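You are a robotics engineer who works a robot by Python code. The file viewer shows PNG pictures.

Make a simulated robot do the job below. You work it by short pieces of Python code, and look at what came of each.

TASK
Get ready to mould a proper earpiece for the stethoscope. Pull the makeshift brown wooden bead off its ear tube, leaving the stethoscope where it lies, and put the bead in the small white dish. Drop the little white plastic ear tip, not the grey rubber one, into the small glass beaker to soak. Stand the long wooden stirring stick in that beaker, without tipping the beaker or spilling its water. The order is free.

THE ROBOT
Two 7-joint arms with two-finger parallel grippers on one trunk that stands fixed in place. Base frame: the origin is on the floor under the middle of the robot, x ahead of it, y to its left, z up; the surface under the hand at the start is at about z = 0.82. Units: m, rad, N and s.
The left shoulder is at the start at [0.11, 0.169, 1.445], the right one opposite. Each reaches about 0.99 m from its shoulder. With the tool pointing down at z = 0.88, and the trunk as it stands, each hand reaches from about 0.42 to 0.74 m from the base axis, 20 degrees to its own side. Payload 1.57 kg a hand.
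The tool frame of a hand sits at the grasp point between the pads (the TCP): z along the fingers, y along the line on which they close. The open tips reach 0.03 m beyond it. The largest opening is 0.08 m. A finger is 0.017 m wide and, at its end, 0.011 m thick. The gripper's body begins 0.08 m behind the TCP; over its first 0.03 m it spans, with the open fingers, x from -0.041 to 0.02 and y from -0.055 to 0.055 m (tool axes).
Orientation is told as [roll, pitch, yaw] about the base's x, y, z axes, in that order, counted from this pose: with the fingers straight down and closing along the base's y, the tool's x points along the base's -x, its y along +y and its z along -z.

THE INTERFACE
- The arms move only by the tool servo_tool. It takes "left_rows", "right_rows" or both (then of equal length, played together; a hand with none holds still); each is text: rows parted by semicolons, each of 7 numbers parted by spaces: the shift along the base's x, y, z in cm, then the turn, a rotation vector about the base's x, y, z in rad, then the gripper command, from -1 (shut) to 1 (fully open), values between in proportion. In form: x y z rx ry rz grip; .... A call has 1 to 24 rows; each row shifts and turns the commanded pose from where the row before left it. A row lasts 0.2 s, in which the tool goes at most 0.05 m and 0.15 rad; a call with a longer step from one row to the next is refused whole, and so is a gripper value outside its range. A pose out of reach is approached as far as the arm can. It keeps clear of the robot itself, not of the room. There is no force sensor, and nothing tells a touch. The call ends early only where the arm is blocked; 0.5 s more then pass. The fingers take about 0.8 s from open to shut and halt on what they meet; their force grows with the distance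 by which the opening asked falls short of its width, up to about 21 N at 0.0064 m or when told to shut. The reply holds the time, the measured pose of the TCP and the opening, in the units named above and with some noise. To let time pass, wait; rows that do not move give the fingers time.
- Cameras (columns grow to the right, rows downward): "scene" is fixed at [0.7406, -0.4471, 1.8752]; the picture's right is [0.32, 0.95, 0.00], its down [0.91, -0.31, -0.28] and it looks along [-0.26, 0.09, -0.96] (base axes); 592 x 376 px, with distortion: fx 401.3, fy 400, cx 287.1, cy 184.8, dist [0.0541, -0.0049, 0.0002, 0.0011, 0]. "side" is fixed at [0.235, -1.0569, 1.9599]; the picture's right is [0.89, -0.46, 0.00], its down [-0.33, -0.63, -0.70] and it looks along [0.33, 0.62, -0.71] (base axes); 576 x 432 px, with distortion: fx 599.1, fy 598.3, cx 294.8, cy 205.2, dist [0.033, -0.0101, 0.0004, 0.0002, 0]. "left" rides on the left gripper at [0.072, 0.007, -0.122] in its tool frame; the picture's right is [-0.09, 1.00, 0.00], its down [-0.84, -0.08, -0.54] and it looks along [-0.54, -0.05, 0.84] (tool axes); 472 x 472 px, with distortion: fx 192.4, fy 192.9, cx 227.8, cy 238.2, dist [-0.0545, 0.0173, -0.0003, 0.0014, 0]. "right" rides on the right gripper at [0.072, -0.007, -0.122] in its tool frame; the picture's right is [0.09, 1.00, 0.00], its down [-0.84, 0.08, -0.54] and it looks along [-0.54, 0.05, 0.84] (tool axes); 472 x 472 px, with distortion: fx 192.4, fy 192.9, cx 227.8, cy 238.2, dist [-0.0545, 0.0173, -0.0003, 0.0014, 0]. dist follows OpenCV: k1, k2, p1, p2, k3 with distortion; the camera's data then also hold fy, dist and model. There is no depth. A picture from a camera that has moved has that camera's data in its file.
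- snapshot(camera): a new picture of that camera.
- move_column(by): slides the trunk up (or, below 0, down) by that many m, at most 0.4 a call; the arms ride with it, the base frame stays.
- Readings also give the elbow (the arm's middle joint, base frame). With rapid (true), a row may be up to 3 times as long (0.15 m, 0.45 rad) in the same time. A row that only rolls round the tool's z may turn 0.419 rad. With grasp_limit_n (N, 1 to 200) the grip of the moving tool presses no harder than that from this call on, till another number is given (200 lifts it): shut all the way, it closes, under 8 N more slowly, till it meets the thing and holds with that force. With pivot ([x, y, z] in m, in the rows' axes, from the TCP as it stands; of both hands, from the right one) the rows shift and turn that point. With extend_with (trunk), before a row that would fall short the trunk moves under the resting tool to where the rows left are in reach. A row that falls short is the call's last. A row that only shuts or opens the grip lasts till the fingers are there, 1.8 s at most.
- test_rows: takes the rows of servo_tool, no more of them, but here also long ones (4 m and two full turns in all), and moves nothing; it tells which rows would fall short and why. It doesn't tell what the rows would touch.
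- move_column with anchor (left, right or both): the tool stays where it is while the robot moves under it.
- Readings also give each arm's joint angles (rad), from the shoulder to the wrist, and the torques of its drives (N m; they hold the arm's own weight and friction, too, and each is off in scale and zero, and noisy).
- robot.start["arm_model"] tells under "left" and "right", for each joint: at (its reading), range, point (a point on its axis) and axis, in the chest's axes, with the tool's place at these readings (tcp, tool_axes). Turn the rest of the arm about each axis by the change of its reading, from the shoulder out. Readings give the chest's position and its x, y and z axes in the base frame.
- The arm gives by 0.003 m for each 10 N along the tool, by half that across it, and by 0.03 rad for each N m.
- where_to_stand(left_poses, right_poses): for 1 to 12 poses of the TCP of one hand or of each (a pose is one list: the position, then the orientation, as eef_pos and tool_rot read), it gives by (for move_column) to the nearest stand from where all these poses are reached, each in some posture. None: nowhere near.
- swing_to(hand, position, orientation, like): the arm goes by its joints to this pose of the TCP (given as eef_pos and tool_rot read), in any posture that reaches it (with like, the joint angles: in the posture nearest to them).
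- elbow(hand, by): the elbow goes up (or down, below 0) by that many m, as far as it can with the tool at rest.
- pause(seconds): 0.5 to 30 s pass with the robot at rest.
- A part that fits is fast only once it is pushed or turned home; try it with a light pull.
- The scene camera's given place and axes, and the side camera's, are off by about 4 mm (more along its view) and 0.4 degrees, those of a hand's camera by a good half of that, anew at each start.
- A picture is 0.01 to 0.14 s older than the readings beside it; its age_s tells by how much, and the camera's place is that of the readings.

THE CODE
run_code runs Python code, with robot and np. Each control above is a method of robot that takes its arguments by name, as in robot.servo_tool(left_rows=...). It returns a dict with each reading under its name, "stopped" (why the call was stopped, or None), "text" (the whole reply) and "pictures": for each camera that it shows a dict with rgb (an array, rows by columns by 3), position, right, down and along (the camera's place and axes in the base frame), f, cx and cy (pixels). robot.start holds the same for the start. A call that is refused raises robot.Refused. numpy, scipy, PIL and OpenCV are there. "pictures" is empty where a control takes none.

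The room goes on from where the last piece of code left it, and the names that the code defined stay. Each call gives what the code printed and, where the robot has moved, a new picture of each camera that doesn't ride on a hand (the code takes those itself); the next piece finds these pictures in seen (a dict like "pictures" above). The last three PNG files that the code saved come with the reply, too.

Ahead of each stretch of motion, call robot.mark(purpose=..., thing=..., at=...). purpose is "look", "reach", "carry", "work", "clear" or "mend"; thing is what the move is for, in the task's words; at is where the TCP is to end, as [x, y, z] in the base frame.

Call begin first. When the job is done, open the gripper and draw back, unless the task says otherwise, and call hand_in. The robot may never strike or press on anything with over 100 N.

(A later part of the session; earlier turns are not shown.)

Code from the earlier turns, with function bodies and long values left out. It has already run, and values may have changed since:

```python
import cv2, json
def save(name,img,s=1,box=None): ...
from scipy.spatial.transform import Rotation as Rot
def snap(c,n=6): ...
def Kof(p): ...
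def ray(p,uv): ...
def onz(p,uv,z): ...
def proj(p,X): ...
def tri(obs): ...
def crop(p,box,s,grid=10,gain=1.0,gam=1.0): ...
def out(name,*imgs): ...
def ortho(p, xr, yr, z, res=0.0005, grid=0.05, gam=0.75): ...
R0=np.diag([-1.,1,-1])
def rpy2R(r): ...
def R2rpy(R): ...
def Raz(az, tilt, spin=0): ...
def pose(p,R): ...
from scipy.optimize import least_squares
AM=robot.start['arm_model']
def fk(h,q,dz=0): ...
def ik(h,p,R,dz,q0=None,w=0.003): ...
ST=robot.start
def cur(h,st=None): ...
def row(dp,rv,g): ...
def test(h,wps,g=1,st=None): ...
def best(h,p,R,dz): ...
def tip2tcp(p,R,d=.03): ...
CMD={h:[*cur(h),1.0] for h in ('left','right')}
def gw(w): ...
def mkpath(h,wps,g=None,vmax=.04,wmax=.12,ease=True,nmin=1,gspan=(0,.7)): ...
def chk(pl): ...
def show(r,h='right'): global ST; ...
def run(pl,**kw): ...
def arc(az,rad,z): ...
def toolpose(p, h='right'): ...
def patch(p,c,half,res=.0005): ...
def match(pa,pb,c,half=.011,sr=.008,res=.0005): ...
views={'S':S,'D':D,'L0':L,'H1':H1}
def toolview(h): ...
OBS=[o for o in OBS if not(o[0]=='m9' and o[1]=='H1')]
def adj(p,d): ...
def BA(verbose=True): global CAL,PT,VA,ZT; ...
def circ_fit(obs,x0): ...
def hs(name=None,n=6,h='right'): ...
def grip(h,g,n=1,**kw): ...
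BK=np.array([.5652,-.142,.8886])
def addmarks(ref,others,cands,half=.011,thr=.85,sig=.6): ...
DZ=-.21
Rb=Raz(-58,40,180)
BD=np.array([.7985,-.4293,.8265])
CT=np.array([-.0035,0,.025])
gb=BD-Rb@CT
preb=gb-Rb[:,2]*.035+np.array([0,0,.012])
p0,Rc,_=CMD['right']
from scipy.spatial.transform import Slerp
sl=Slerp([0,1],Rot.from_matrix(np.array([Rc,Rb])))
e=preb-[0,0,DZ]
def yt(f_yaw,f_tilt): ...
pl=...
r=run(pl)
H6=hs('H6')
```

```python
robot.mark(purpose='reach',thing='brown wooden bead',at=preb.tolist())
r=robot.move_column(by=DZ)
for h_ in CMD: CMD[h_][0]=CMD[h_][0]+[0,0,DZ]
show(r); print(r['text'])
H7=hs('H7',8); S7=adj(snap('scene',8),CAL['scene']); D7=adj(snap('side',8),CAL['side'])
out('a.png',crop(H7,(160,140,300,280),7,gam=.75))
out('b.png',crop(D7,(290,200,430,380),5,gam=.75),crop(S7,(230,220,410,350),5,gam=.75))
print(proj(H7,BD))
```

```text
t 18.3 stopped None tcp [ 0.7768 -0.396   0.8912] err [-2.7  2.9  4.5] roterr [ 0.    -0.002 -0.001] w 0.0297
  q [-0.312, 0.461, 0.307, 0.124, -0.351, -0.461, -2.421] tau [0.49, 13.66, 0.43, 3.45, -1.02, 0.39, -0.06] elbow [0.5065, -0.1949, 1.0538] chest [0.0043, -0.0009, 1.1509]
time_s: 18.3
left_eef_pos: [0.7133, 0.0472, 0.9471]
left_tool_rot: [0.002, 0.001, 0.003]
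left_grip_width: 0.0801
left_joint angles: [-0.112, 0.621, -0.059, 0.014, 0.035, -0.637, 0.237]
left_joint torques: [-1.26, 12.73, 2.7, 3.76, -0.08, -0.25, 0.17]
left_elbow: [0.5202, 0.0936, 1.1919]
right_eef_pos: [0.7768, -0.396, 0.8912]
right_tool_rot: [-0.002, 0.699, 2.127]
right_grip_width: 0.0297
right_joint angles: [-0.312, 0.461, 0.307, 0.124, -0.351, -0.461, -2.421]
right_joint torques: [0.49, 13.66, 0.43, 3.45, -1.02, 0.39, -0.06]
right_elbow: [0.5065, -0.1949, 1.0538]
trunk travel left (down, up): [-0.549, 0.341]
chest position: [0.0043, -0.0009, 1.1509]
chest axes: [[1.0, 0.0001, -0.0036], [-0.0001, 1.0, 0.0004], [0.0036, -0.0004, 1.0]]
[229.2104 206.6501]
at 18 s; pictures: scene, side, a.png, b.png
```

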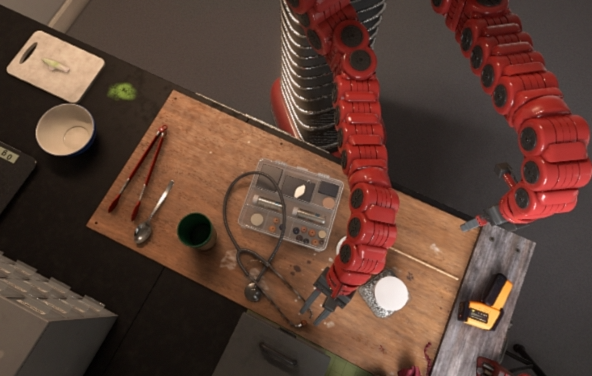

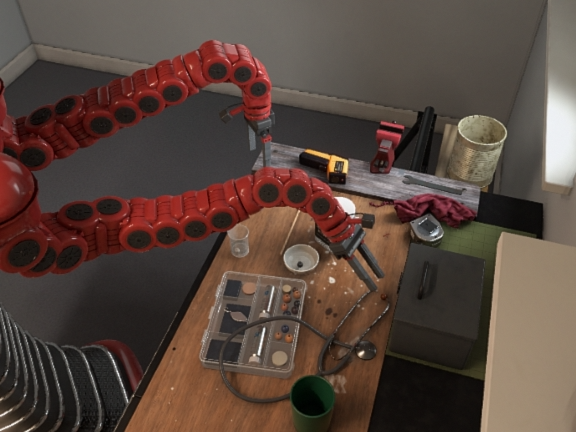

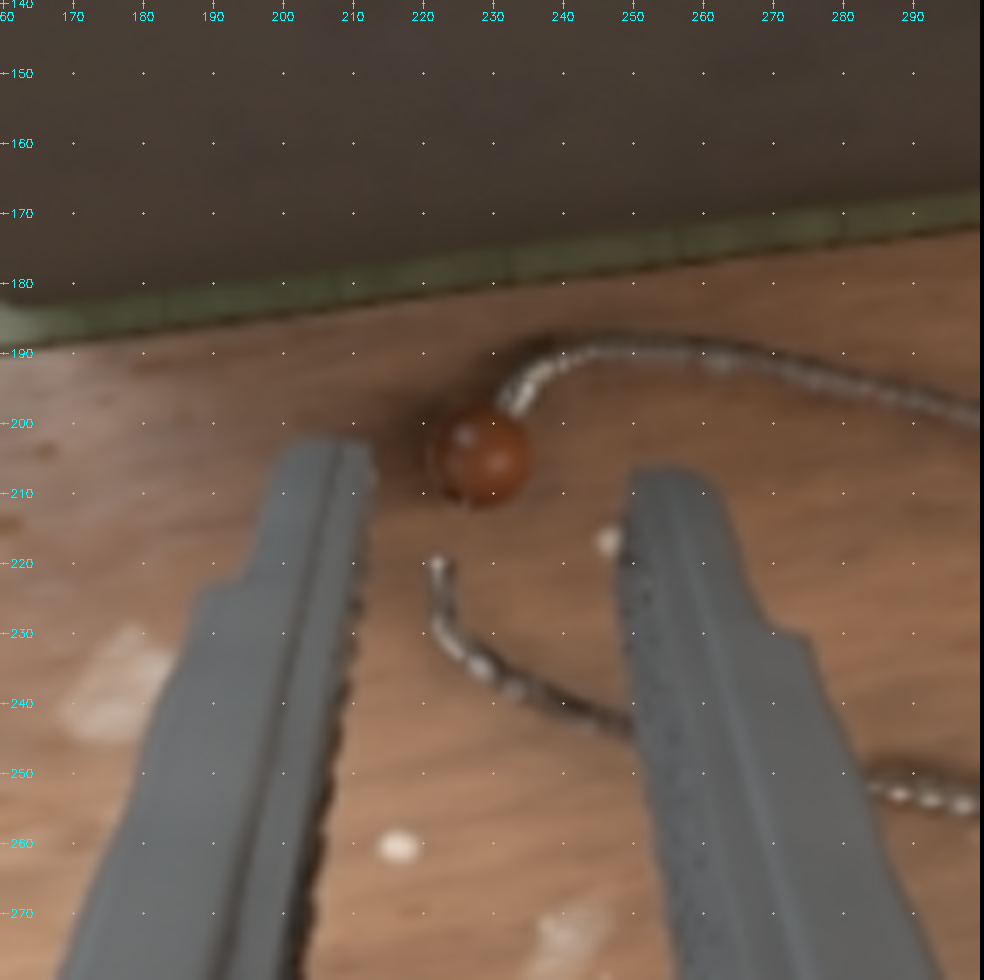

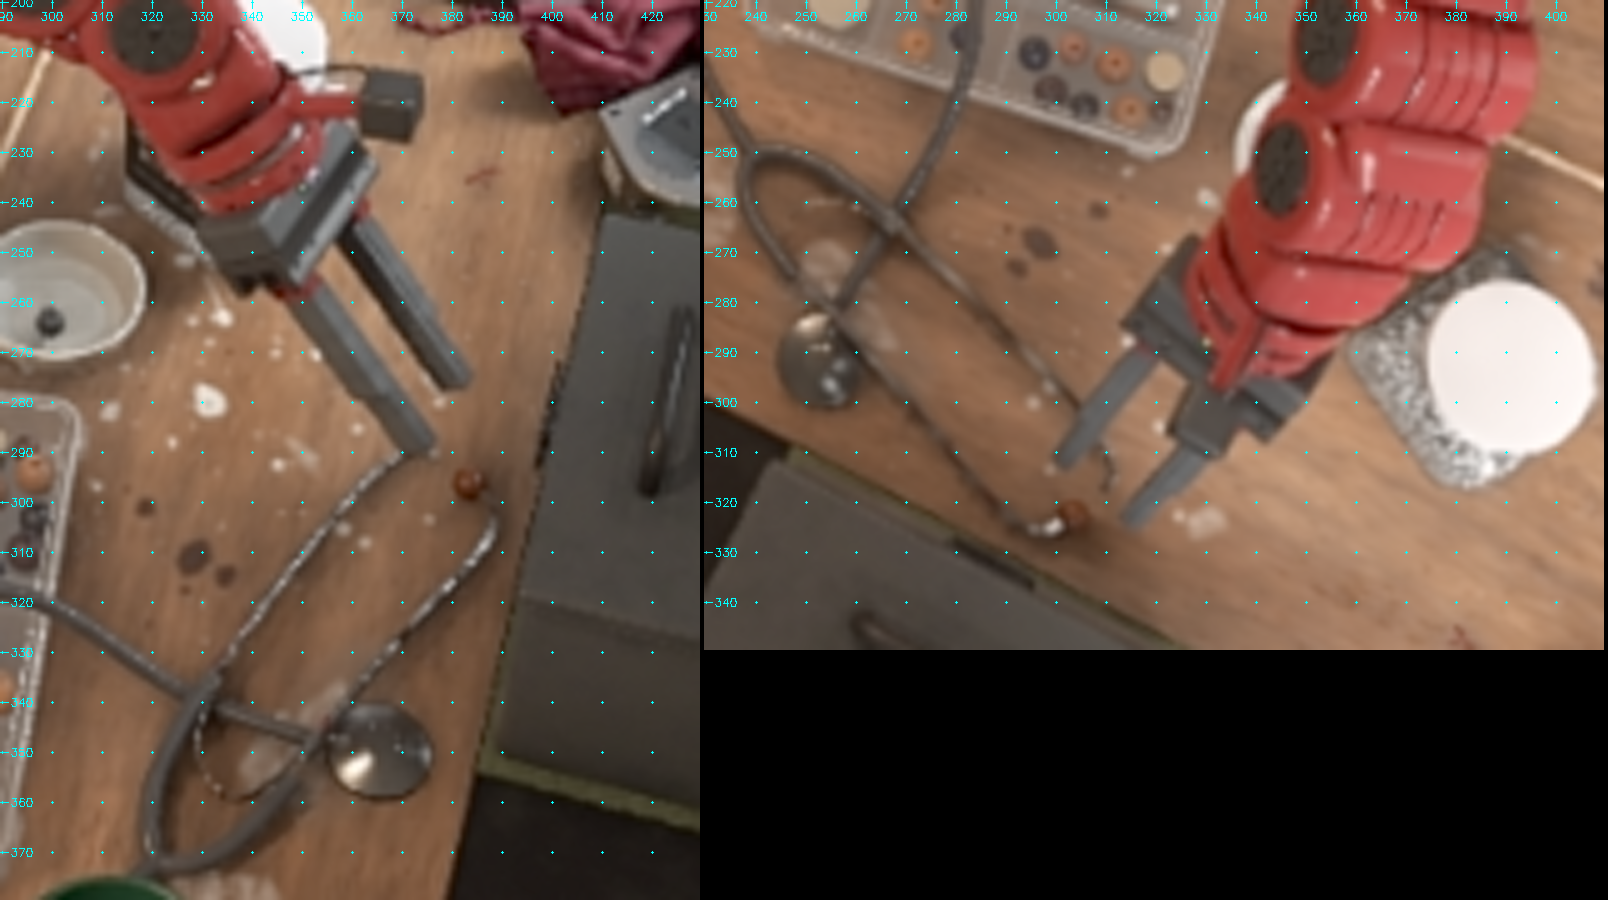

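```python
addmarks('H7',['H6','H1','H2','S','D','L0'],[(.774,-.374),(.822,-.372),(.782,-.327),(.731,-.375),(.721,-.327),(.744,-.431),(.775,-.435),(.757,-.423)],half=.009)
OBS.append(('bead','H7',np.array([228.3,204.9]),.4))
BA()
h7=VA['H7']; BD=PT['bead'].copy()
print('bead dia',np.linalg.norm(onz(h7,(221,205),BD[2])-onz(h7,(235.6,205),BD[2])))
print('other tip',tri([(h7,(222.2,219.5)),(VA['H1'],(22.5,137.5)),(VA['D'],(377,290.3))]), 'bend',tri([(h7,(222.7,229.5)),(VA['H1'],(35,140))]))
print('hole',tri([(h7,(225.5,211.3)),(VA['H1'],(11,131))]))
tube=[(232.3,198.3),(234,195.3),(236.5,192.5),(240,190.3),(245,189),(255,188.7),(270,191.3),(298,198.5)]
for uv in tube:
    X=onz(h7,uv,BD[2]); print(X,proj(VA['D'],X),proj(VA['L0'],X))
def overlay(p,box,s,polys,gam=.75):
    img=crop(p,box,s,gam=gam)
    for P_,col in polys:
        uv=np.atleast_2d(proj(p,P_)); pts_=((uv-[box[0],box[1]]+.5)*s).astype(np.int32)
        cv2.polylines(img,[pts_],False,col,1)
        if len(pts_)<3:
            for q_ in pts_: cv2.circle(img,tuple(int(a) for a in q_),2,col,-1)
    return img
T3=np.array([onz(h7,uv,BD[2]) for uv in tube])
out('a.png',overlay(VA['D'],(360,280,400,325),16,[(T3,(0,255,0)),([BD],(0,255,0))]),overlay(VA['L0'],(25,190,70,225),16,[(T3,(0,255,0)),([BD],(0,255,0))]))
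out('b.png',ortho(h7,(.76,.84),(-.48,-.38),BD[2],.0001,.01))
```

```text
m_H7_0.774_-0.374 [('H6', 0.98), ('H1', 0.88), ('H2', 0.89), ('S', 0.96), ('D', 0.97), ('L0', 0.97)]
m_H7_0.782_-0.327 [('H6', 0.86)]
m_H7_0.731_-0.375 [('H6', 0.92), ('H1', 0.94), ('H2', 0.93), ('S', 0.91), ('D', 0.91), ('L0', 0.9)]
rms 0.31558511193176464 ZT 0.8183535154500465 0.001191572150210224 e 0.0011083726406998175
scene [-0.0014 -0.     -0.0036  0.0006 -0.002   0.0025]
side [ 0.001  -0.0001 -0.0013 -0.0015  0.003   0.0017]
left [-0.002  -0.0013 -0.0005  0.0008 -0.0012 -0.0015]
right [-0.0013 -0.001   0.0009 -0.0016 -0.0023  0.0002]
bead [ 0.7998 -0.43    0.8264] [0.0007 0.0008 0.0019]
grey [ 0.6723 -0.2618  0.8328] [0.0009 0.001  0.0019]
stick0 [ 0.6473 -0.2027  0.8236] [0.0007 0.0009 0.0015]
stick1 [ 0.8252 -0.0246  0.8227] [0.0014 0.0013 0.0027]
white [ 0.6857 -0.2485  0.8386] [0.0007 0.0007 0.0015]
bead dia 0.01594294975112545
other tip (array([ 0.7941, -0.4118,  0.8305]), [0.0013, 0.0009, 0.001]) bend (array([ 0.7887, -0.4046,  0.8282]), [0.0002, 0.0002])
hole (array([ 0.7982, -0.4223,  0.8267]), [0.0002, 0.0002])
[ 0.8009 -0.4388  0.8264] [386.1474 298.9924] [ 49.3864 210.7956]
[ 0.8014 -0.4427  0.8264] [387.2907 300.1478] [ 48.1687 211.1013]
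[ 0.8011 -0.447   0.8264] [388.2259 301.5669] [ 46.6427 211.1317]
[ 0.7995 -0.4514  0.8264] [388.7294 303.2538] [ 44.7839 210.7234]
[ 0.7959 -0.456   0.8264] [388.5729 305.3419] [ 42.4156 209.6484]
[ 0.7872 -0.4631  0.8264] [387.1453 309.1389] [ 37.9822 206.8469]
[ 0.772  -0.471   0.8264] [383.4809 314.3522] [ 31.6286 201.6836]
[ 0.7418 -0.4837  0.8264] [375.2901 323.9482] [ 19.3341 190.7926]
at 18 s; pictures: a.png, b.png
```

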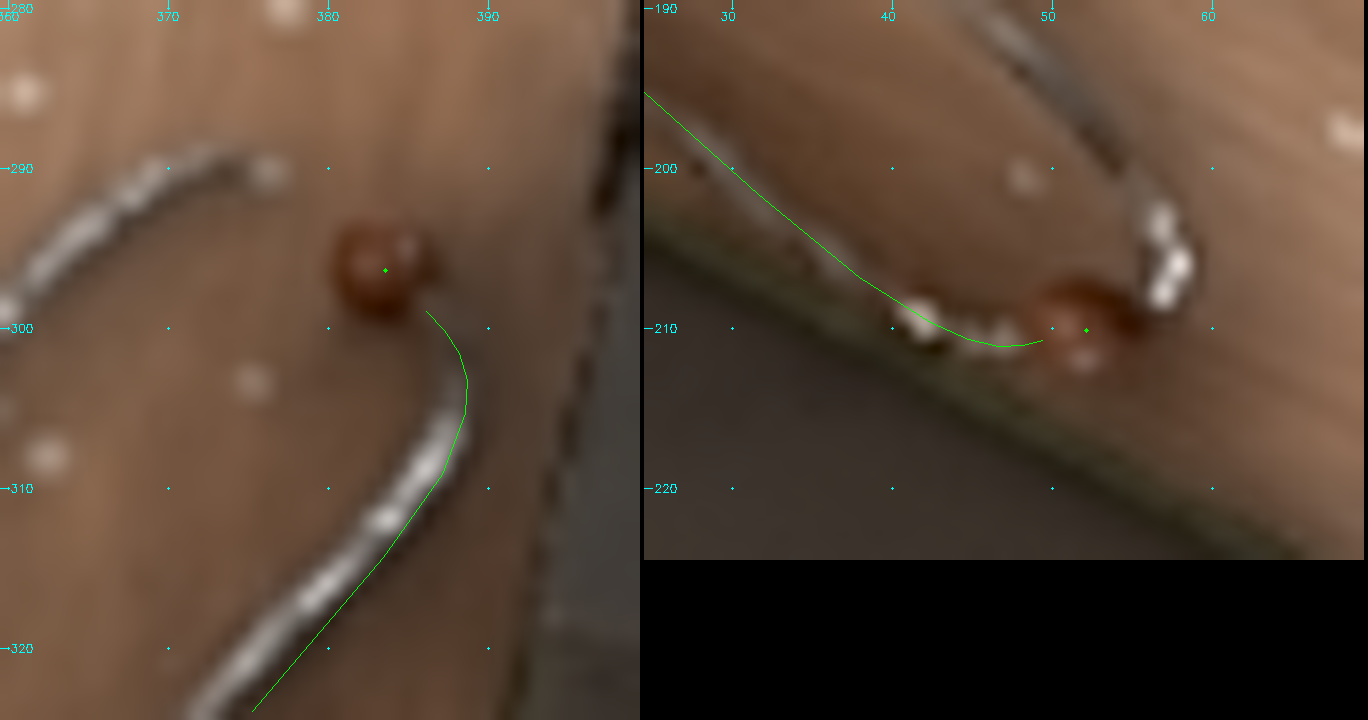

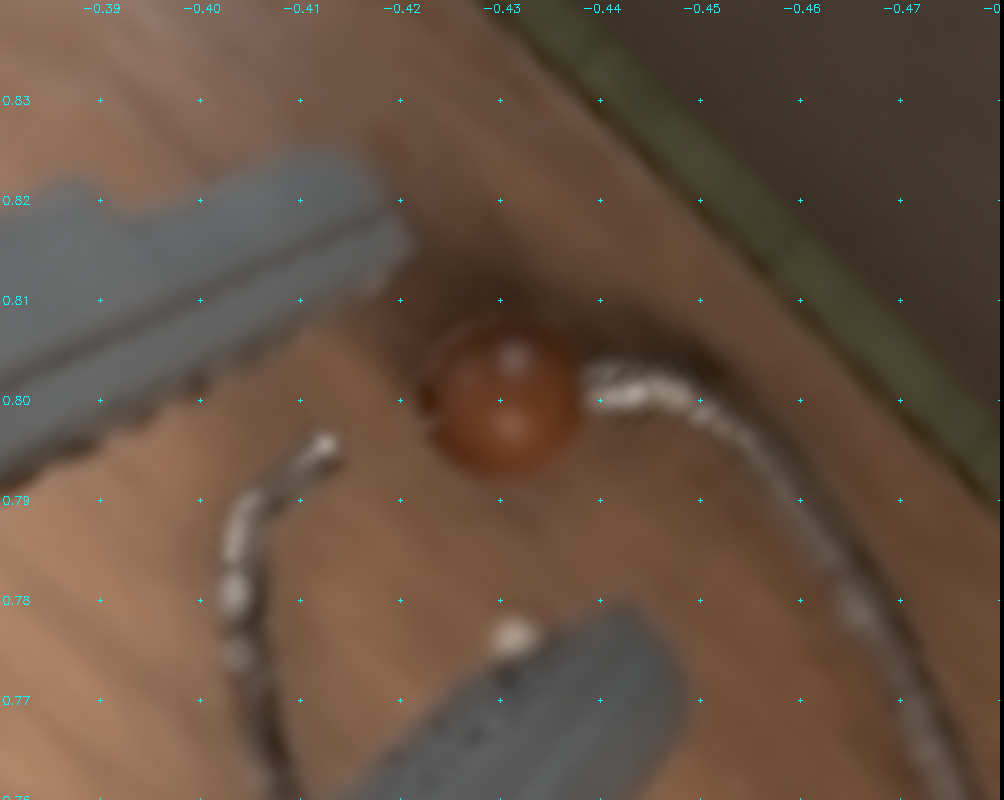

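```python
def meas(h='right',n=8):
    # tool pose averaged from the hand camera's reported place
    p=snap(h,n); tv=views['TR' if h=='right' else 'TL']
    Rc=np.array([p['right'],p['down'],p['along']]).T; Rn=np.array([tv['right'],tv['down'],tv['along']]).T
    R=Rot.from_matrix(Rc@Rn.T).as_matrix(); return p['position']-R@tv['position'],R
pm,Rm=meas(); print(pm,ST['right_eef_pos'],Rot.from_matrix(Rm@Rb.T).as_rotvec())
CMD['right'][0]=np.array(ST['right_eef_pos'])
CT=np.array([-.004,0,.0255])
gb=BD-Rb@CT
mid=gb+[0,0,.004]-Rb[:,2]*.002
pl=mkpath('right',[(gb-Rb[:,2]*.018+[0,0,.008],Rb),(mid,Rb)],g=gw(.027),vmax=.013)
r=chk(pl)
if 'every row' in r['text']:
    robot.mark(purpose='reach',thing='brown wooden bead',at=gb.tolist())
    run(pl)
    H8=hs('H8',8); pm,Rm=meas()
    print('meas',pm,'bead in tool',Rm.T@(BD-pm),'want',CT,'proj',proj(H8,BD))
    out('a.png',crop(H8,(185,170,275,260),10,gam=.75),crop(adj(snap('side',8),CAL['side']),(350,260,410,330),10,gam=.75))
```

```text
[ 0.7787 -0.397   0.8909] [0.7768, -0.396, 0.8912] [ 0.0003 -0.      0.002 ]
5 rows: every row is in reach
t 20.8 stopped None tcp [ 0.7921 -0.4182  0.8513] err [ 0.  -0.6 -2.7] roterr [ 0.002  0.003 -0.002] w 0.0273
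  q [-0.155, 0.504, 0.216, 0.028, -0.471, -0.375, -2.304] tau [0.6, 14.59, 0.28, 3.24, -1.04, 0.27, -0.1] elbow [0.5196, -0.2156, 1.0598] chest [0.0045, -0.0011, 1.1509]
meas [ 0.7926 -0.4198  0.8516] bead in tool [-0.0066 -0.0007  0.0273] want [-0.004   0.      0.0255] proj [228.779  221.7569]
at 21 s; pictures: scene, side, a.png
```

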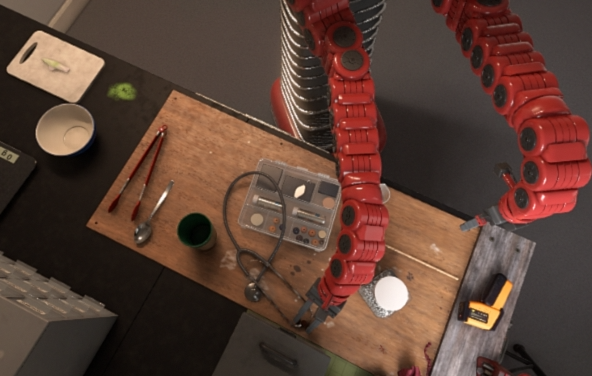

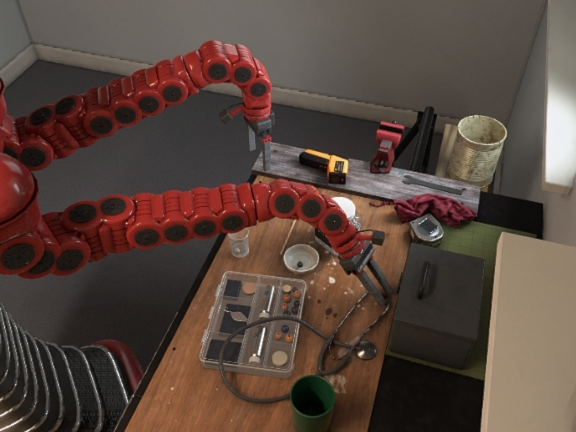

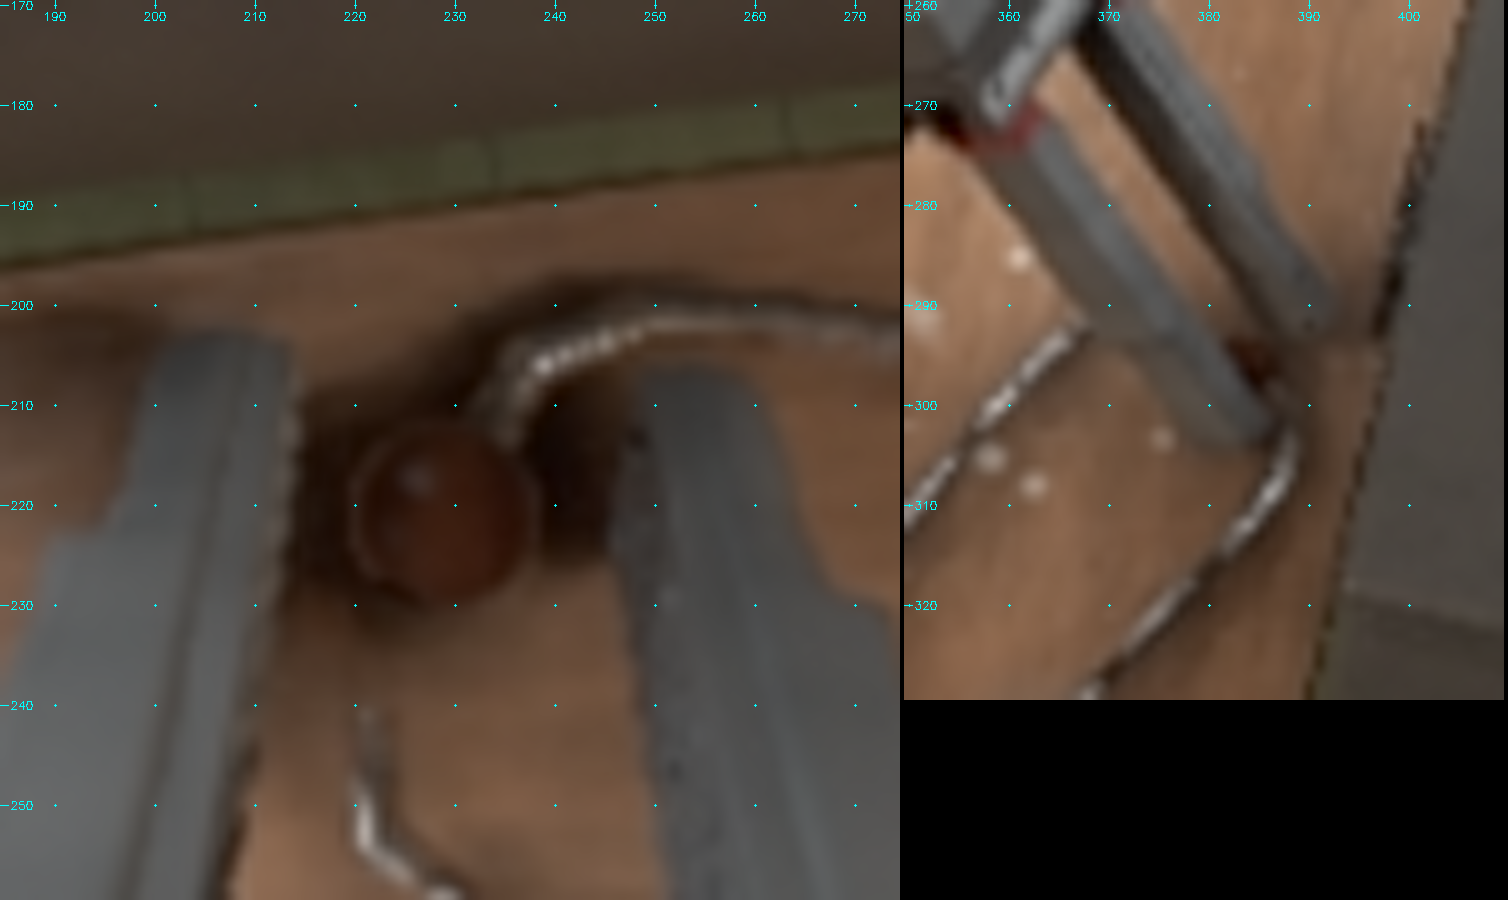

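```python
CMD['right'][0]=pm.copy()
tgt=pm+np.array([0,0,-.0028])-Rb[:,1]*.0007
pl=mkpath('right',[(tgt,Rb)],g=gw(.022),gspan=(0,1))
pl['rows'].append(row([0,0,0],[0,0,0],-1)); pl['end'][2]=-1
robot.mark(purpose='reach',thing='brown wooden bead',at=tgt.tolist())
r=run(pl,grasp_limit_n=20)
H9=hs('H9',8); pm,Rm=meas(); S9=adj(snap('scene',8),CAL['scene']); D9=adj(snap('side',8),CAL['side'])
print('meas',pm,'bead in tool',Rm.T@(BD-pm),'want',CT,'proj',proj(H9,BD))
out('a.png',crop(H9,(185,170,275,260),10,gam=.75),crop(D9,(350,260,410,330),10,gam=.75))
```

```text
t 21.5 stopped None tcp [ 0.7921 -0.417   0.85  ] err [-1.1  2.4  1.2] roterr [ 0.001  0.004 -0.003] w 0.0146
  q [-0.14, 0.503, 0.204, 0.026, -0.48, -0.375, -2.29] tau [-0.8, 12.62, -0.56, 1.03, -0.51, 0.25, -0.02] elbow [0.5233, -0.2167, 1.06] chest [0.0041, -0.001, 1.1509]
meas [ 0.793  -0.4178  0.8504] bead in tool [-0.0047  0.0006  0.0273] want [-0.004   0.      0.0255] proj [230.5027 219.9593]
at 22 s; pictures: scene, side, a.png
```

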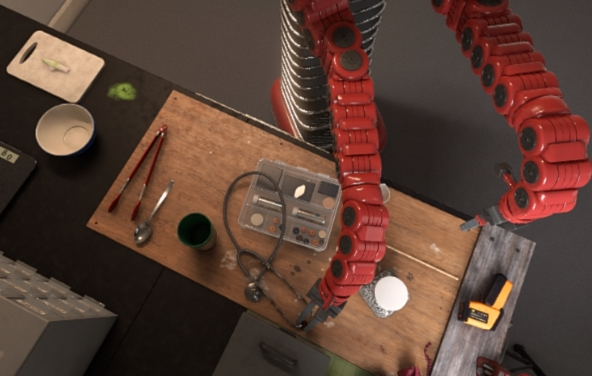

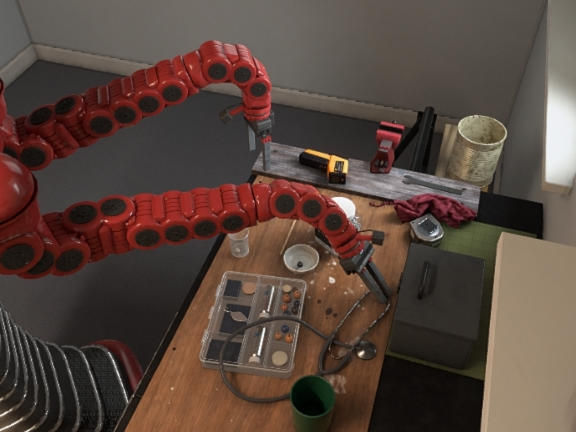

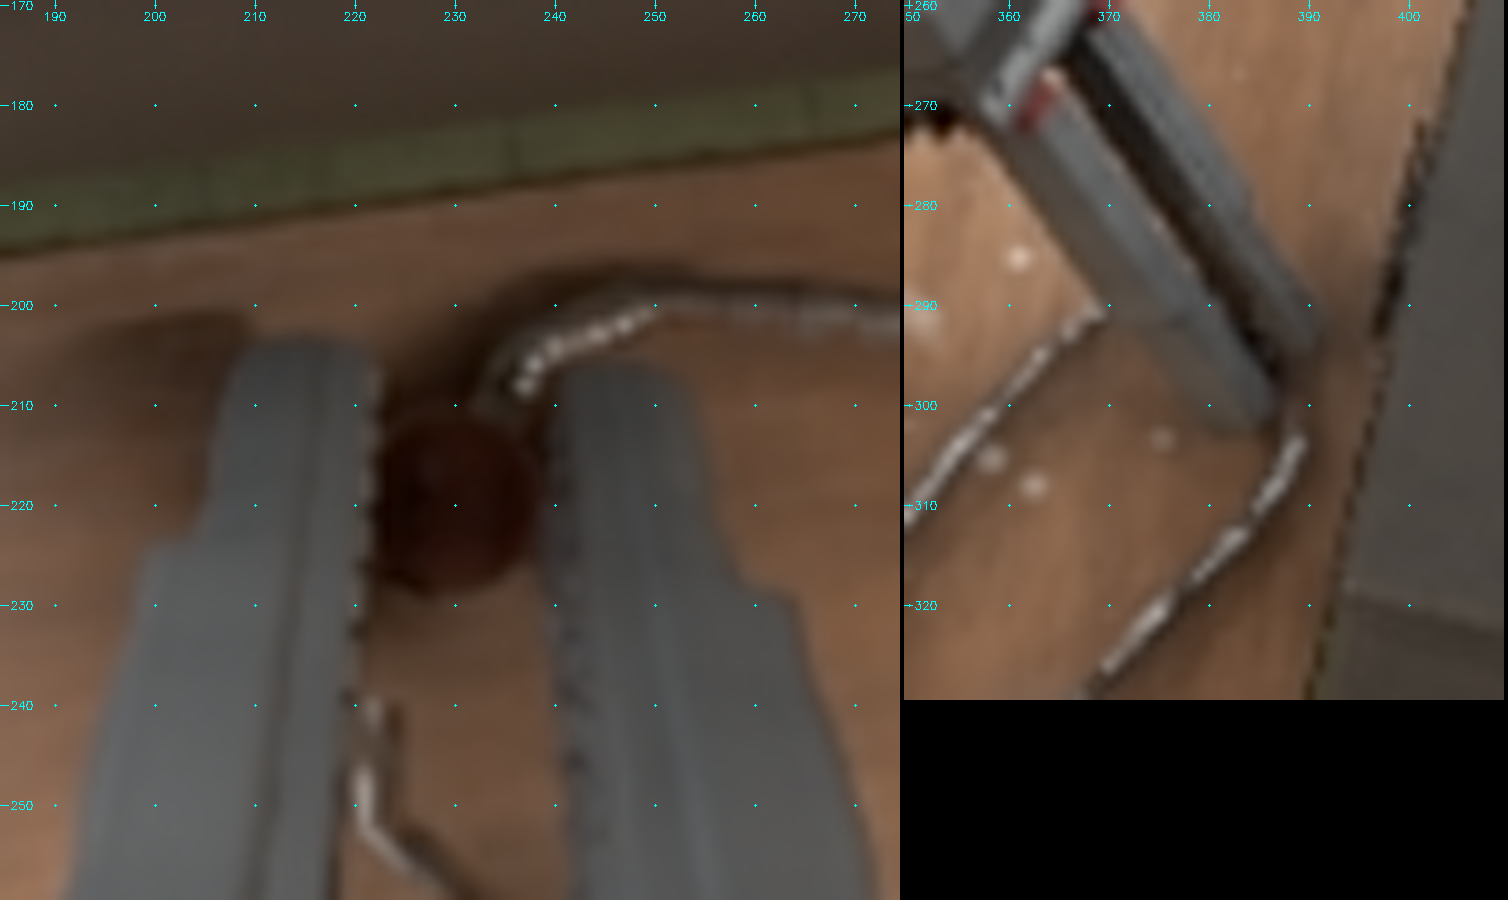

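```python
CMD['right'][0]=pm.copy()
ax=np.array([np.cos(np.radians(100)),np.sin(np.radians(100)),0])
tgt=pm+ax*.009+[0,0,.001]
pl=mkpath('right',[(tgt,Rb)],vmax=.003,ease=False)
chk(pl)
robot.mark(purpose='work',thing='brown wooden bead',at=tgt.tolist())
r=run(pl)
H10=hs('H10',8); pm,Rm=meas(); S10=adj(snap('scene',8),CAL['scene']); D10=adj(snap('side',8),CAL['side'])
print('meas',pm,'proj of old bead place',proj(H10,BD))
out('a.png',overlay(H10,(185,170,275,260),10,[(T3,(0,255,0))]),overlay(D10,(350,260,410,330),10,[(T3,(0,255,0))]))
def diffimg(a,b,box,s):
    A=crop(a,box,s,0,gam=.75); B=crop(b,box,s,0,gam=.75)
    return np.dstack([A.mean(2),B.mean(2),B.mean(2)]).astype(np.uint8)
out('b.png',diffimg(VA['D'],D10,(210,260,410,410),4),diffimg(VA['S'],S10,(210,160,340,340),4))
```

```text
4 rows: every row is in reach
t 22.9 stopped None tcp [ 0.7905 -0.4099  0.8497] err [-0.9 -0.9 -1.7] roterr [ 0.003  0.007 -0.003] w 0.0145
  q [-0.187, 0.494, 0.227, 0.042, -0.457, -0.386, -2.307] tau [-1.33, 14.64, -0.29, 2.69, -0.66, 0.58, -0.09] elbow [0.5205, -0.2064, 1.0545] chest [0.0043, -0.0011, 1.1508]
meas [ 0.7902 -0.4102  0.8496] proj of old bead place [233.0753 210.8275]
at 23 s; pictures: scene, side, a.png, b.png
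```

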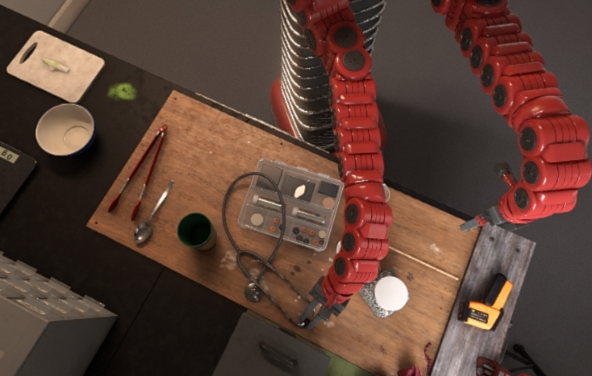

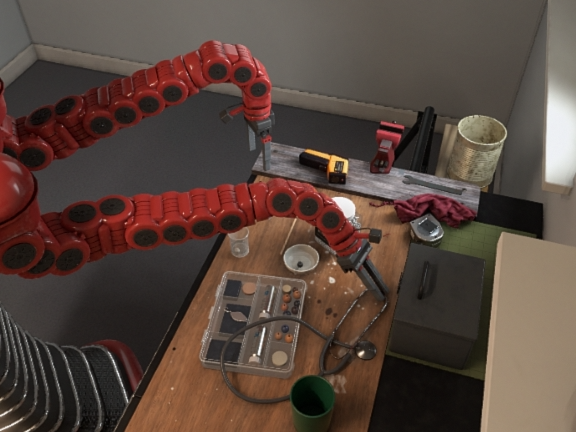

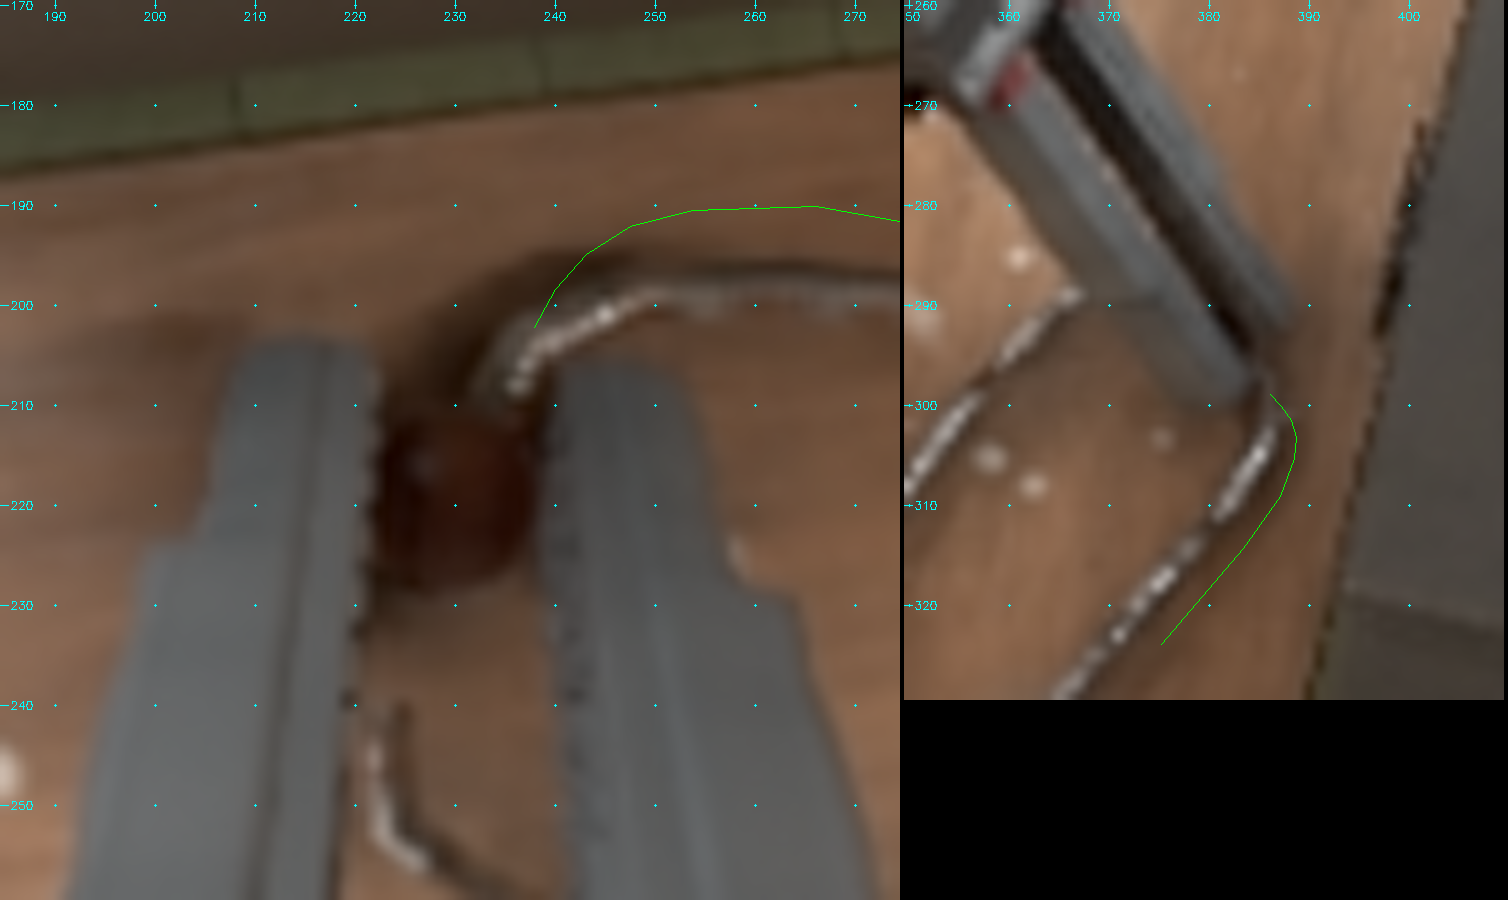

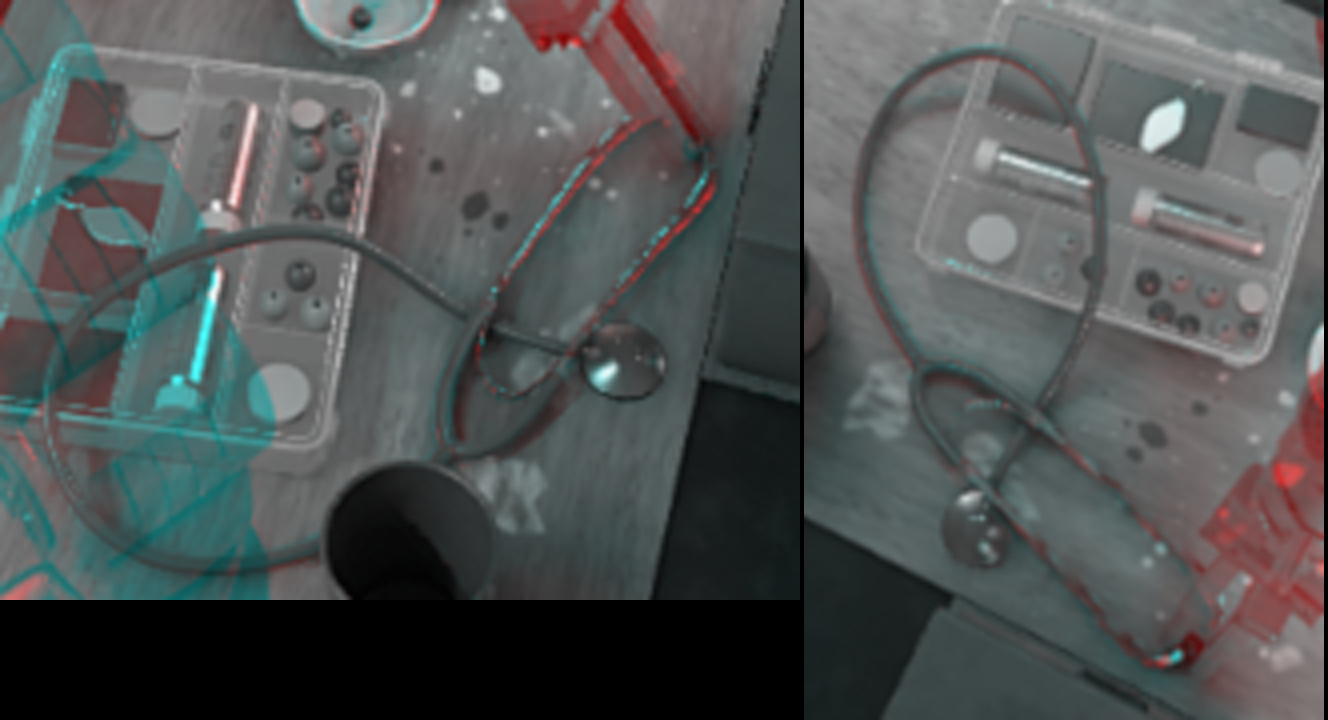

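```python
data=[([-0.468,0.525,0.459,-0.091,0.143,-0.387,-1.288],0,[0.678,-0.2518,0.904],[0.4951,-0.2063,1.2523]),
([-0.476,0.169,0.536,0.396,1.072,-0.695,-0.3],0,[0.5636,-0.1404,0.9256],[0.3908,-0.2281,1.1441]),
([-0.304,0.454,0.304,0.134,-0.34,-0.468,-2.423],0,[0.7768,-0.398,1.0995],[0.5039,-0.1974,1.2589]),
([-0.187,0.494,0.227,0.042,-0.457,-0.386,-2.307],-.21,[0.7905,-0.4099,0.8497],[0.5205,-0.2064,1.0545])]
for q,dz,p,el in data:
    a,B,pts_=fk('right',q,dz); print(a-p,pts_[3]-el)
print('left reach (fingertip contact point), model')
SL=np.array([.1106,.1691])
for dz in (-.21,-.25,-.3,-.35):
  for zb in (.828,.85,.87):
    o=[]
    for tilt in (55,60,65,70,75,80):
        zt=Raz(-41,tilt)[:,2]
        lo,hi=.75,.95
        for it in range(9):
            r_=(lo+hi)/2
            p=np.r_[SL+r_*np.array([np.cos(np.radians(-41)),np.sin(np.radians(-41))]),zb]-zt*.025
            q,e,er=ik('left',p,Raz(-41,tilt),dz,[-.7,.45,0,0,0,-.1,0],w=.0002)
            if e+.2*er<.001: lo=r_
            else: hi=r_
        o.append('%d:%.3f'%(tilt,lo))
    print(dz,zb,o)
```

```text
[-0.0188  0.017   0.0363] [0.0085 0.0008 0.0438]
[ 0.0039 -0.0499 -0.0228] [-0.0014 -0.055  -0.0426]
[-0.0019 -0.0119 -0.0367] [ 0.0147 -0.0097 -0.0257]
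[-0.0168 -0.0148 -0.0156] [ 0.0076 -0.0139  0.0025]
left reach (fingertip contact point), model
-0.21 0.828 ['55:0.814', '60:0.821', '65:0.826', '70:0.828', '75:0.827', '80:0.823']
-0.21 0.85 ['55:0.819', '60:0.827', '65:0.832', '70:0.834', '75:0.834', '80:0.832']
-0.21 0.87 ['55:0.822', '60:0.830', '65:0.836', '70:0.840', '75:0.841', '80:0.839']
-0.25 0.828 ['55:0.821', '60:0.830', '65:0.836', '70:0.839', '75:0.840', '80:0.838']
-0.25 0.85 ['55:0.824', '60:0.834', '65:0.840', '70:0.845', '75:0.846', '80:0.845']
-0.25 0.87 ['55:0.826', '60:0.836', '65:0.843', '70:0.848', '75:0.851', '80:0.851']
-0.3 0.828 ['55:0.827', '60:0.837', '65:0.845', '70:0.850', '75:0.852', '80:0.853']
-0.3 0.85 ['55:0.827', '60:0.838', '65:0.846', '70:0.853', '75:0.856', '80:0.857']
-0.3 0.87 ['55:0.827', '60:0.839', '65:0.848', '70:0.855', '75:0.859', '80:0.861']
-0.35 0.828 ['55:0.827', '60:0.839', '65:0.848', '70:0.855', '75:0.860', '80:0.862']
-0.35 0.85 ['55:0.826', '60:0.838', '65:0.848', '70:0.856', '75:0.862', '80:0.864']
-0.35 0.87 ['55:0.824', '60:0.837', '65:0.848', '70:0.856', '75:0.863', '80:0.866']
at 23 s; pictures: none, as the robot has not moved
```

```python
for h_ in ('left','right'):
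    a=np.array(AM[h_]['axis']); print(h_,np.linalg.norm(a,axis=1))
def Rx(a): c,s=np.cos(a),np.sin(a); return np.array([[1,0,0],[0,c,-s],[0,s,c]])
def Ry(a): c,s=np.cos(a),np.sin(a); return np.array([[c,0,s],[0,1,0],[-s,0,c]])
def Rz(a): c,s=np.cos(a),np.sin(a); return np.array([[c,-s,0],[s,c,0],[0,0,1]])
def chain(h,q,g,off):
    # chest frame; link direction is local -z ; pitch hinges about local -y
    s=1 if h=='left' else -1
    a0,d0,l2,L1,l3,L2,l4,L3,l6,L4=g
    p=np.array([.1056,.1715 if h=='left' else -.1672,.0858]); R=Rz(s*q[0]+off[0]); C=[p]
    p=p+R@[a0,0,-d0]; H={2:[],3:[],4:[],6:[]}
    def step(L):
        nonlocal p
        p=p+R@[0,0,-L]
    for i in range(3):
        H[2].append(p); C.append(p); R=R@Ry(-q[1]); step(l2 if i<2 else L1)
    for i in range(2):
        H[3].append(p); C.append(p); R=R@Rx(off[1]*q[2]); step(l3 if i<1 else L2)
    for i in range(4):
        H[4].append(p); C.append(p); R=R@Ry(-q[3]); step(l4 if i<3 else L3)
    R=R@Rz(off[2]*q[4])
    for i in range(3):
        H[6].append(p); C.append(p); R=R@Ry(-q[5]); step(l6 if i<2 else L4)
    R=R@Rz(off[3]*q[6]+off[4])@R0; C.append(p)
    return p,R,np.array(C),{k:np.mean(v,0) for k,v in H.items()}
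import itertools
g0=[.04,.11,.06,.06,.06,.06,.06,.08,.06,.16]
OFF={}
for h_ in ('left','right'):
    m=AM[h_]; bst=[]
    for s3,s5,s7 in itertools.product((1,-1),repeat=3):
        def f(x):
            p,R,C,H=chain(h_,m['at'],g0,[x[0],s3,s5,s7,x[1]])
            res=list(Rot.from_matrix(R@np.array(m['tool_axes'])).as_rotvec())
            for j in range(7):
                q=np.array(m['at']); q[j]+=1e-4
                res+=list(Rot.from_matrix(chain(h_,q,g0,[x[0],s3,s5,s7,x[1]])[1]@R.T).as_rotvec()/1e-4-m['axis'][j])
            return res
        for x0 in ([0,0],[0,3],[0,1.5],[0,-1.5]):
            s=least_squares(f,x0); bst.append((s.cost,s.x,s3,s5,s7))
    bst.sort(key=lambda x:x[0]); b=bst[0]; print(h_,b); OFF[h_]=[b[1][0],b[2],b[3],b[4],b[1][1]]
```

```text
left [1. 3. 2. 4. 1. 3. 1.]
right [1. 3. 2. 4. 1. 3. 1.]
left (np.float64(5.483356088525898e-05), array([ 0.0001, -0.0001]), 1, 1, 1)
right (np.float64(0.00012971623996779592), array([ 0.0001, -0.0001]), -1, -1, -1)
at 23 s; pictures: none, as the robot has not moved
```

```python
data+= [([-0.339,0.471,0.354,-0.066,0.255,-0.379,-1.248],0,[0.6816,-0.2503,0.8591],[0.498,-0.2119,1.2096]),
([-0.478,0.169,0.536,0.394,1.072,-0.695,-0.302],0,[0.5638,-0.1403,0.9258],[0.3908,-0.2281,1.1441]),
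([-0.312,0.461,0.307,0.124,-0.351,-0.461,-2.421],-.21,[0.7768,-0.396,0.8912],[0.5065,-0.1949,1.0538]),
([-0.155,0.504,0.216,0.028,-0.471,-0.375,-2.304],-.21,[0.7921,-0.4182,0.8513],[0.5196,-0.2156,1.0598]),
([-0.14,0.503,0.204,0.026,-0.48,-0.375,-2.29],-.21,[0.7921,-0.417,0.85],[0.5233,-0.2167,1.06])]
CH1=np.array([.0044,-.0012,1.3607]); CA1=Ry(-.0034)
def f(g):
    res=[]
    for h_ in ('left','right'):
        m=AM[h_]; p,R,C,H=chain(h_,m['at'],g,OFF[h_])
        res+=list((p-m['tcp'])/.001)
        for k in (2,3,4,6):
            a=np.array(m['axis'][k-1]); a/=np.linalg.norm(a); d=H[k]-m['point'][k-1]; res+=list((d-a*(a@d))/.001)
    for q,dz,p_,el in data:
        p,R,C,H=chain('right',q,g,OFF['right']); res+=list((CA1@p+CH1+[0,0,dz]-p_)/.002)
    return np.r_[res,(np.array(g)-g0)/.05]
s=least_squares(f,g0); G=s.x; print(G,np.sqrt(np.mean(s.fun**2)))
for q,dz,p_,el in data:
    p,R,C,H=chain('right',q,G,OFF['right']); print(CA1@p+CH1+[0,0,dz]-p_, [ (CA1@c+CH1+[0,0,dz]-el).round(3) for c in C[7:9]])
print(s.fun[:30].round(1))
```

```text
[ 0.0739  0.1303  0.0253  0.0403  0.0745  0.2022 -0.0047  0.142   0.0629  0.1971] 10.434081972059271
[0.0208 0.0083 0.0391] [array([0.   , 0.02 , 0.032]), array([-0.004,  0.022,  0.033])]
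[-0.0025 -0.0282 -0.0199] [array([-0.021, -0.045, -0.05 ]), array([-0.026, -0.044, -0.051])]
[ 0.0177  0.0124 -0.0114] [array([ 0.002,  0.012, -0.037]), array([-0.002,  0.013, -0.037])]
[0.0203 0.0134 0.008 ] [array([-0.001,  0.01 , -0.009]), array([-0.006,  0.011, -0.009])]
[0.0266 0.0087 0.0361] [array([0.006, 0.019, 0.03 ]), array([0.002, 0.02 , 0.031])]
[-0.003  -0.0284 -0.021 ] [array([-0.021, -0.045, -0.05 ]), array([-0.026, -0.044, -0.051])]
[ 0.0191  0.0115 -0.0111] [array([ 0.001,  0.011, -0.035]), array([-0.003,  0.013, -0.036])]
[0.0191 0.0118 0.0099] [array([ 0.001,  0.011, -0.005]), array([-0.004,  0.013, -0.005])]
[0.0188 0.0112 0.0073] [array([-0.002,  0.012, -0.006]), array([-0.007,  0.013, -0.006])]
[ 20.7  -2.4  -5.    3.1  -0.3   3.4 -16.2   3.1  -5.1  -7.8   2.7 -24.4 -23.    5.6  16.8  17.1 -12.2  -2.1   4.5  -2.    5.9  -7.1  13.5  -2.7   0.5  14.7
 -19.4  -4.8  26.4  23.3]
at 23 s; pictures: none, as the robot has not moved
```

```python
def mk(sel):
    def f(g):
        res=[]
        for h_ in ('left','right'):
            m=AM[h_]; p,R,C,H=chain(h_,m['at'],g,OFF[h_])
            res+=list((p-m['tcp'])/.001)
            for k,i in zip((2,3,4,6),sel):
                res+=list((C[i]-m['point'][k-1])/.001)
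        for q,dz,p_,el in data:
            p,R,C,H=chain('right',q,g,OFF['right']); res+=list((CA1@p+CH1+[0,0,dz]-p_)/.002)+list((CA1@C[sel[2]]+CH1+[0,0,dz]-el)/.002)
        return np.r_[res,(np.array(g)-g0)/.05]
    return f
rs=[]
for sel in itertools.product((1,2,3),(4,5),(6,7,8,9),(10,11,12)):
    s=least_squares(mk(sel),g0,max_nfev=6); rs.append((np.sqrt(np.mean(s.fun**2)),sel,s.x))
rs.sort(key=lambda x:x[0])
for r_ in rs[:4]: print(r_)
G=rs[0][2]; SEL=rs[0][1]
for q,dz,p_,el in data:
    p,R,C,H=chain('right',q,G,OFF['right']); print(CA1@p+CH1+[0,0,dz]-p_, (CA1@C[SEL[2]]+CH1+[0,0,dz]-el).round(3))
```

```text
(np.float64(0.88327531699332), (3, 5, 9, 12), array([-0.0067,  0.0795,  0.062 ,  0.0568,  0.0587,  0.0518,  0.0597,  0.114 ,  0.0566,  0.2184]))
(np.float64(3.4668059615209934), (3, 4, 9, 12), array([-0.0015,  0.0846,  0.058 ,  0.1105, -0.0384,  0.1101,  0.0571,  0.1135,  0.0567,  0.2185]))
(np.float64(3.9706761382436717), (3, 5, 8, 12), array([-0.0116,  0.0724,  0.0673,  0.0609,  0.0506, -0.0078,  0.1163,  0.0076,  0.0549,  0.2169]))
(np.float64(4.215087084725666), (2, 5, 9, 12), array([0.0625, 0.1274, 0.0233, 0.0479, 0.0576, 0.1149, 0.0368, 0.1241, 0.0515, 0.2247]))
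[-0.0005  0.0008  0.0039] [-0.001  0.001  0.001]
[-0.003   0.0017  0.0009] [-0.     0.001 -0.002]
[-0.0021  0.0005  0.0045] [0.002 0.001 0.001]
[0.001  0.0019 0.0052] [-0.    -0.001  0.002]
[-0.0008  0.0012  0.0018] [-0.001  0.    -0.001]
[-0.0038  0.0012 -0.0004] [-0.     0.001 -0.003]
[-0.0007 -0.001   0.003 ] [ 0.001  0.    -0.   ]
[0.0002 0.001  0.0046] [0.002 0.001 0.003]
[-0.0002  0.0006  0.0015] [-0.001  0.002  0.   ]
at 23 s; pictures: none, as the robot has not moved
```

```python
def fk(h,q,dz=0):
    p,R,C,H=chain(h,q,G,OFF[h]); c=CH1+[0,0,dz]
    return CA1@p+c-[0,0,.002],CA1@R,C@CA1.T+c
def leftreach(dz,zb,tilt,az=-41,azt=None):
    azt=az if azt is None else azt
    R=Raz(azt,tilt); lo,hi=.75,.95; qq=None
    for it in range(9):
        r_=(lo+hi)/2
        p=np.r_[SL+r_*np.array([np.cos(np.radians(az)),np.sin(np.radians(az))]),zb]-R[:,2]*.025
        q,e,er=ik('left',p,R,dz,[-.7,.45,0,0,0,-.1,0],w=.0002)
        if e+.2*er<.001: lo=r_; qq=q
        else: hi=r_
    return lo,qq
def segdist(C,X):
    d=[]
    for a,b in zip(C[:-1],C[1:]):
        t=np.clip((X-a)@(b-a)/max((b-a)@(b-a),1e-9),0,1); d.append(np.linalg.norm(a+np.outer(t,b-a)-X,axis=1).min())
    return min(d)
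th=np.linspace(0,2*np.pi,24)
RIM=BK+.0245*np.c_[np.cos(th),np.sin(th),0*th]
for dz in (-.21,-.25,-.3,-.35):
  for zb in (.828,.86):
    o=[]
    for tilt in (50,55,60,65,70,75):
        lo,q=leftreach(dz,zb,tilt)
        o.append('%d:%.3f(%.3f)'%(tilt,lo,segdist(fk('left',q,dz)[2],RIM)))
    print(dz,zb,o)
for dz in (-.21,):
  for r_ in (.83,.84,.85,.86):
    R=Raz(-41,66); p=np.r_[SL+r_*np.array([np.cos(np.radians(-41)),np.sin(np.radians(-41))]),.85]-R[:,2]*.025
    print(r_,p,robot.where_to_stand(left_poses=[pose(p,R)])['by'])
```

```text
-0.21 0.828 ['50:0.824(0.129)', '55:0.834(0.114)', '60:0.843(0.097)', '65:0.848(0.079)', '70:0.851(0.061)', '75:0.850(0.046)']
-0.21 0.86 ['50:0.829(0.155)', '55:0.841(0.142)', '60:0.850(0.125)', '65:0.856(0.107)', '70:0.860(0.087)', '75:0.861(0.068)']
-0.25 0.828 ['50:0.830(0.131)', '55:0.842(0.116)', '60:0.851(0.099)', '65:0.858(0.080)', '70:0.862(0.062)', '75:0.863(0.047)']
-0.25 0.86 ['50:0.832(0.157)', '55:0.845(0.144)', '60:0.856(0.127)', '65:0.864(0.108)', '70:0.870(0.088)', '75:0.872(0.069)']
-0.3 0.828 ['50:0.833(0.132)', '55:0.847(0.117)', '60:0.858(0.098)', '65:0.867(0.080)', '70:0.873(0.062)', '75:0.876(0.047)']
-0.3 0.86 ['50:0.833(0.158)', '55:0.848(0.144)', '60:0.860(0.126)', '65:0.870(0.107)', '70:0.877(0.087)', '75:0.881(0.068)']
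-0.35 0.828 ['50:0.832(0.131)', '55:0.848(0.114)', '60:0.861(0.096)', '65:0.871(0.078)', '70:0.879(0.060)', '75:0.884(0.046)']
-0.35 0.86 ['50:0.830(0.156)', '55:0.846(0.142)', '60:0.860(0.123)', '65:0.872(0.104)', '70:0.880(0.085)', '75:0.887(0.066)']
0.83 [ 0.7198 -0.3604  0.8602] -0.3
0.84 [ 0.7273 -0.367   0.8602] -0.3
0.85 [ 0.7349 -0.3736  0.8602] -0.3
0.86 [ 0.7424 -0.3801  0.8602] None
at 23 s; pictures: scene, side
```

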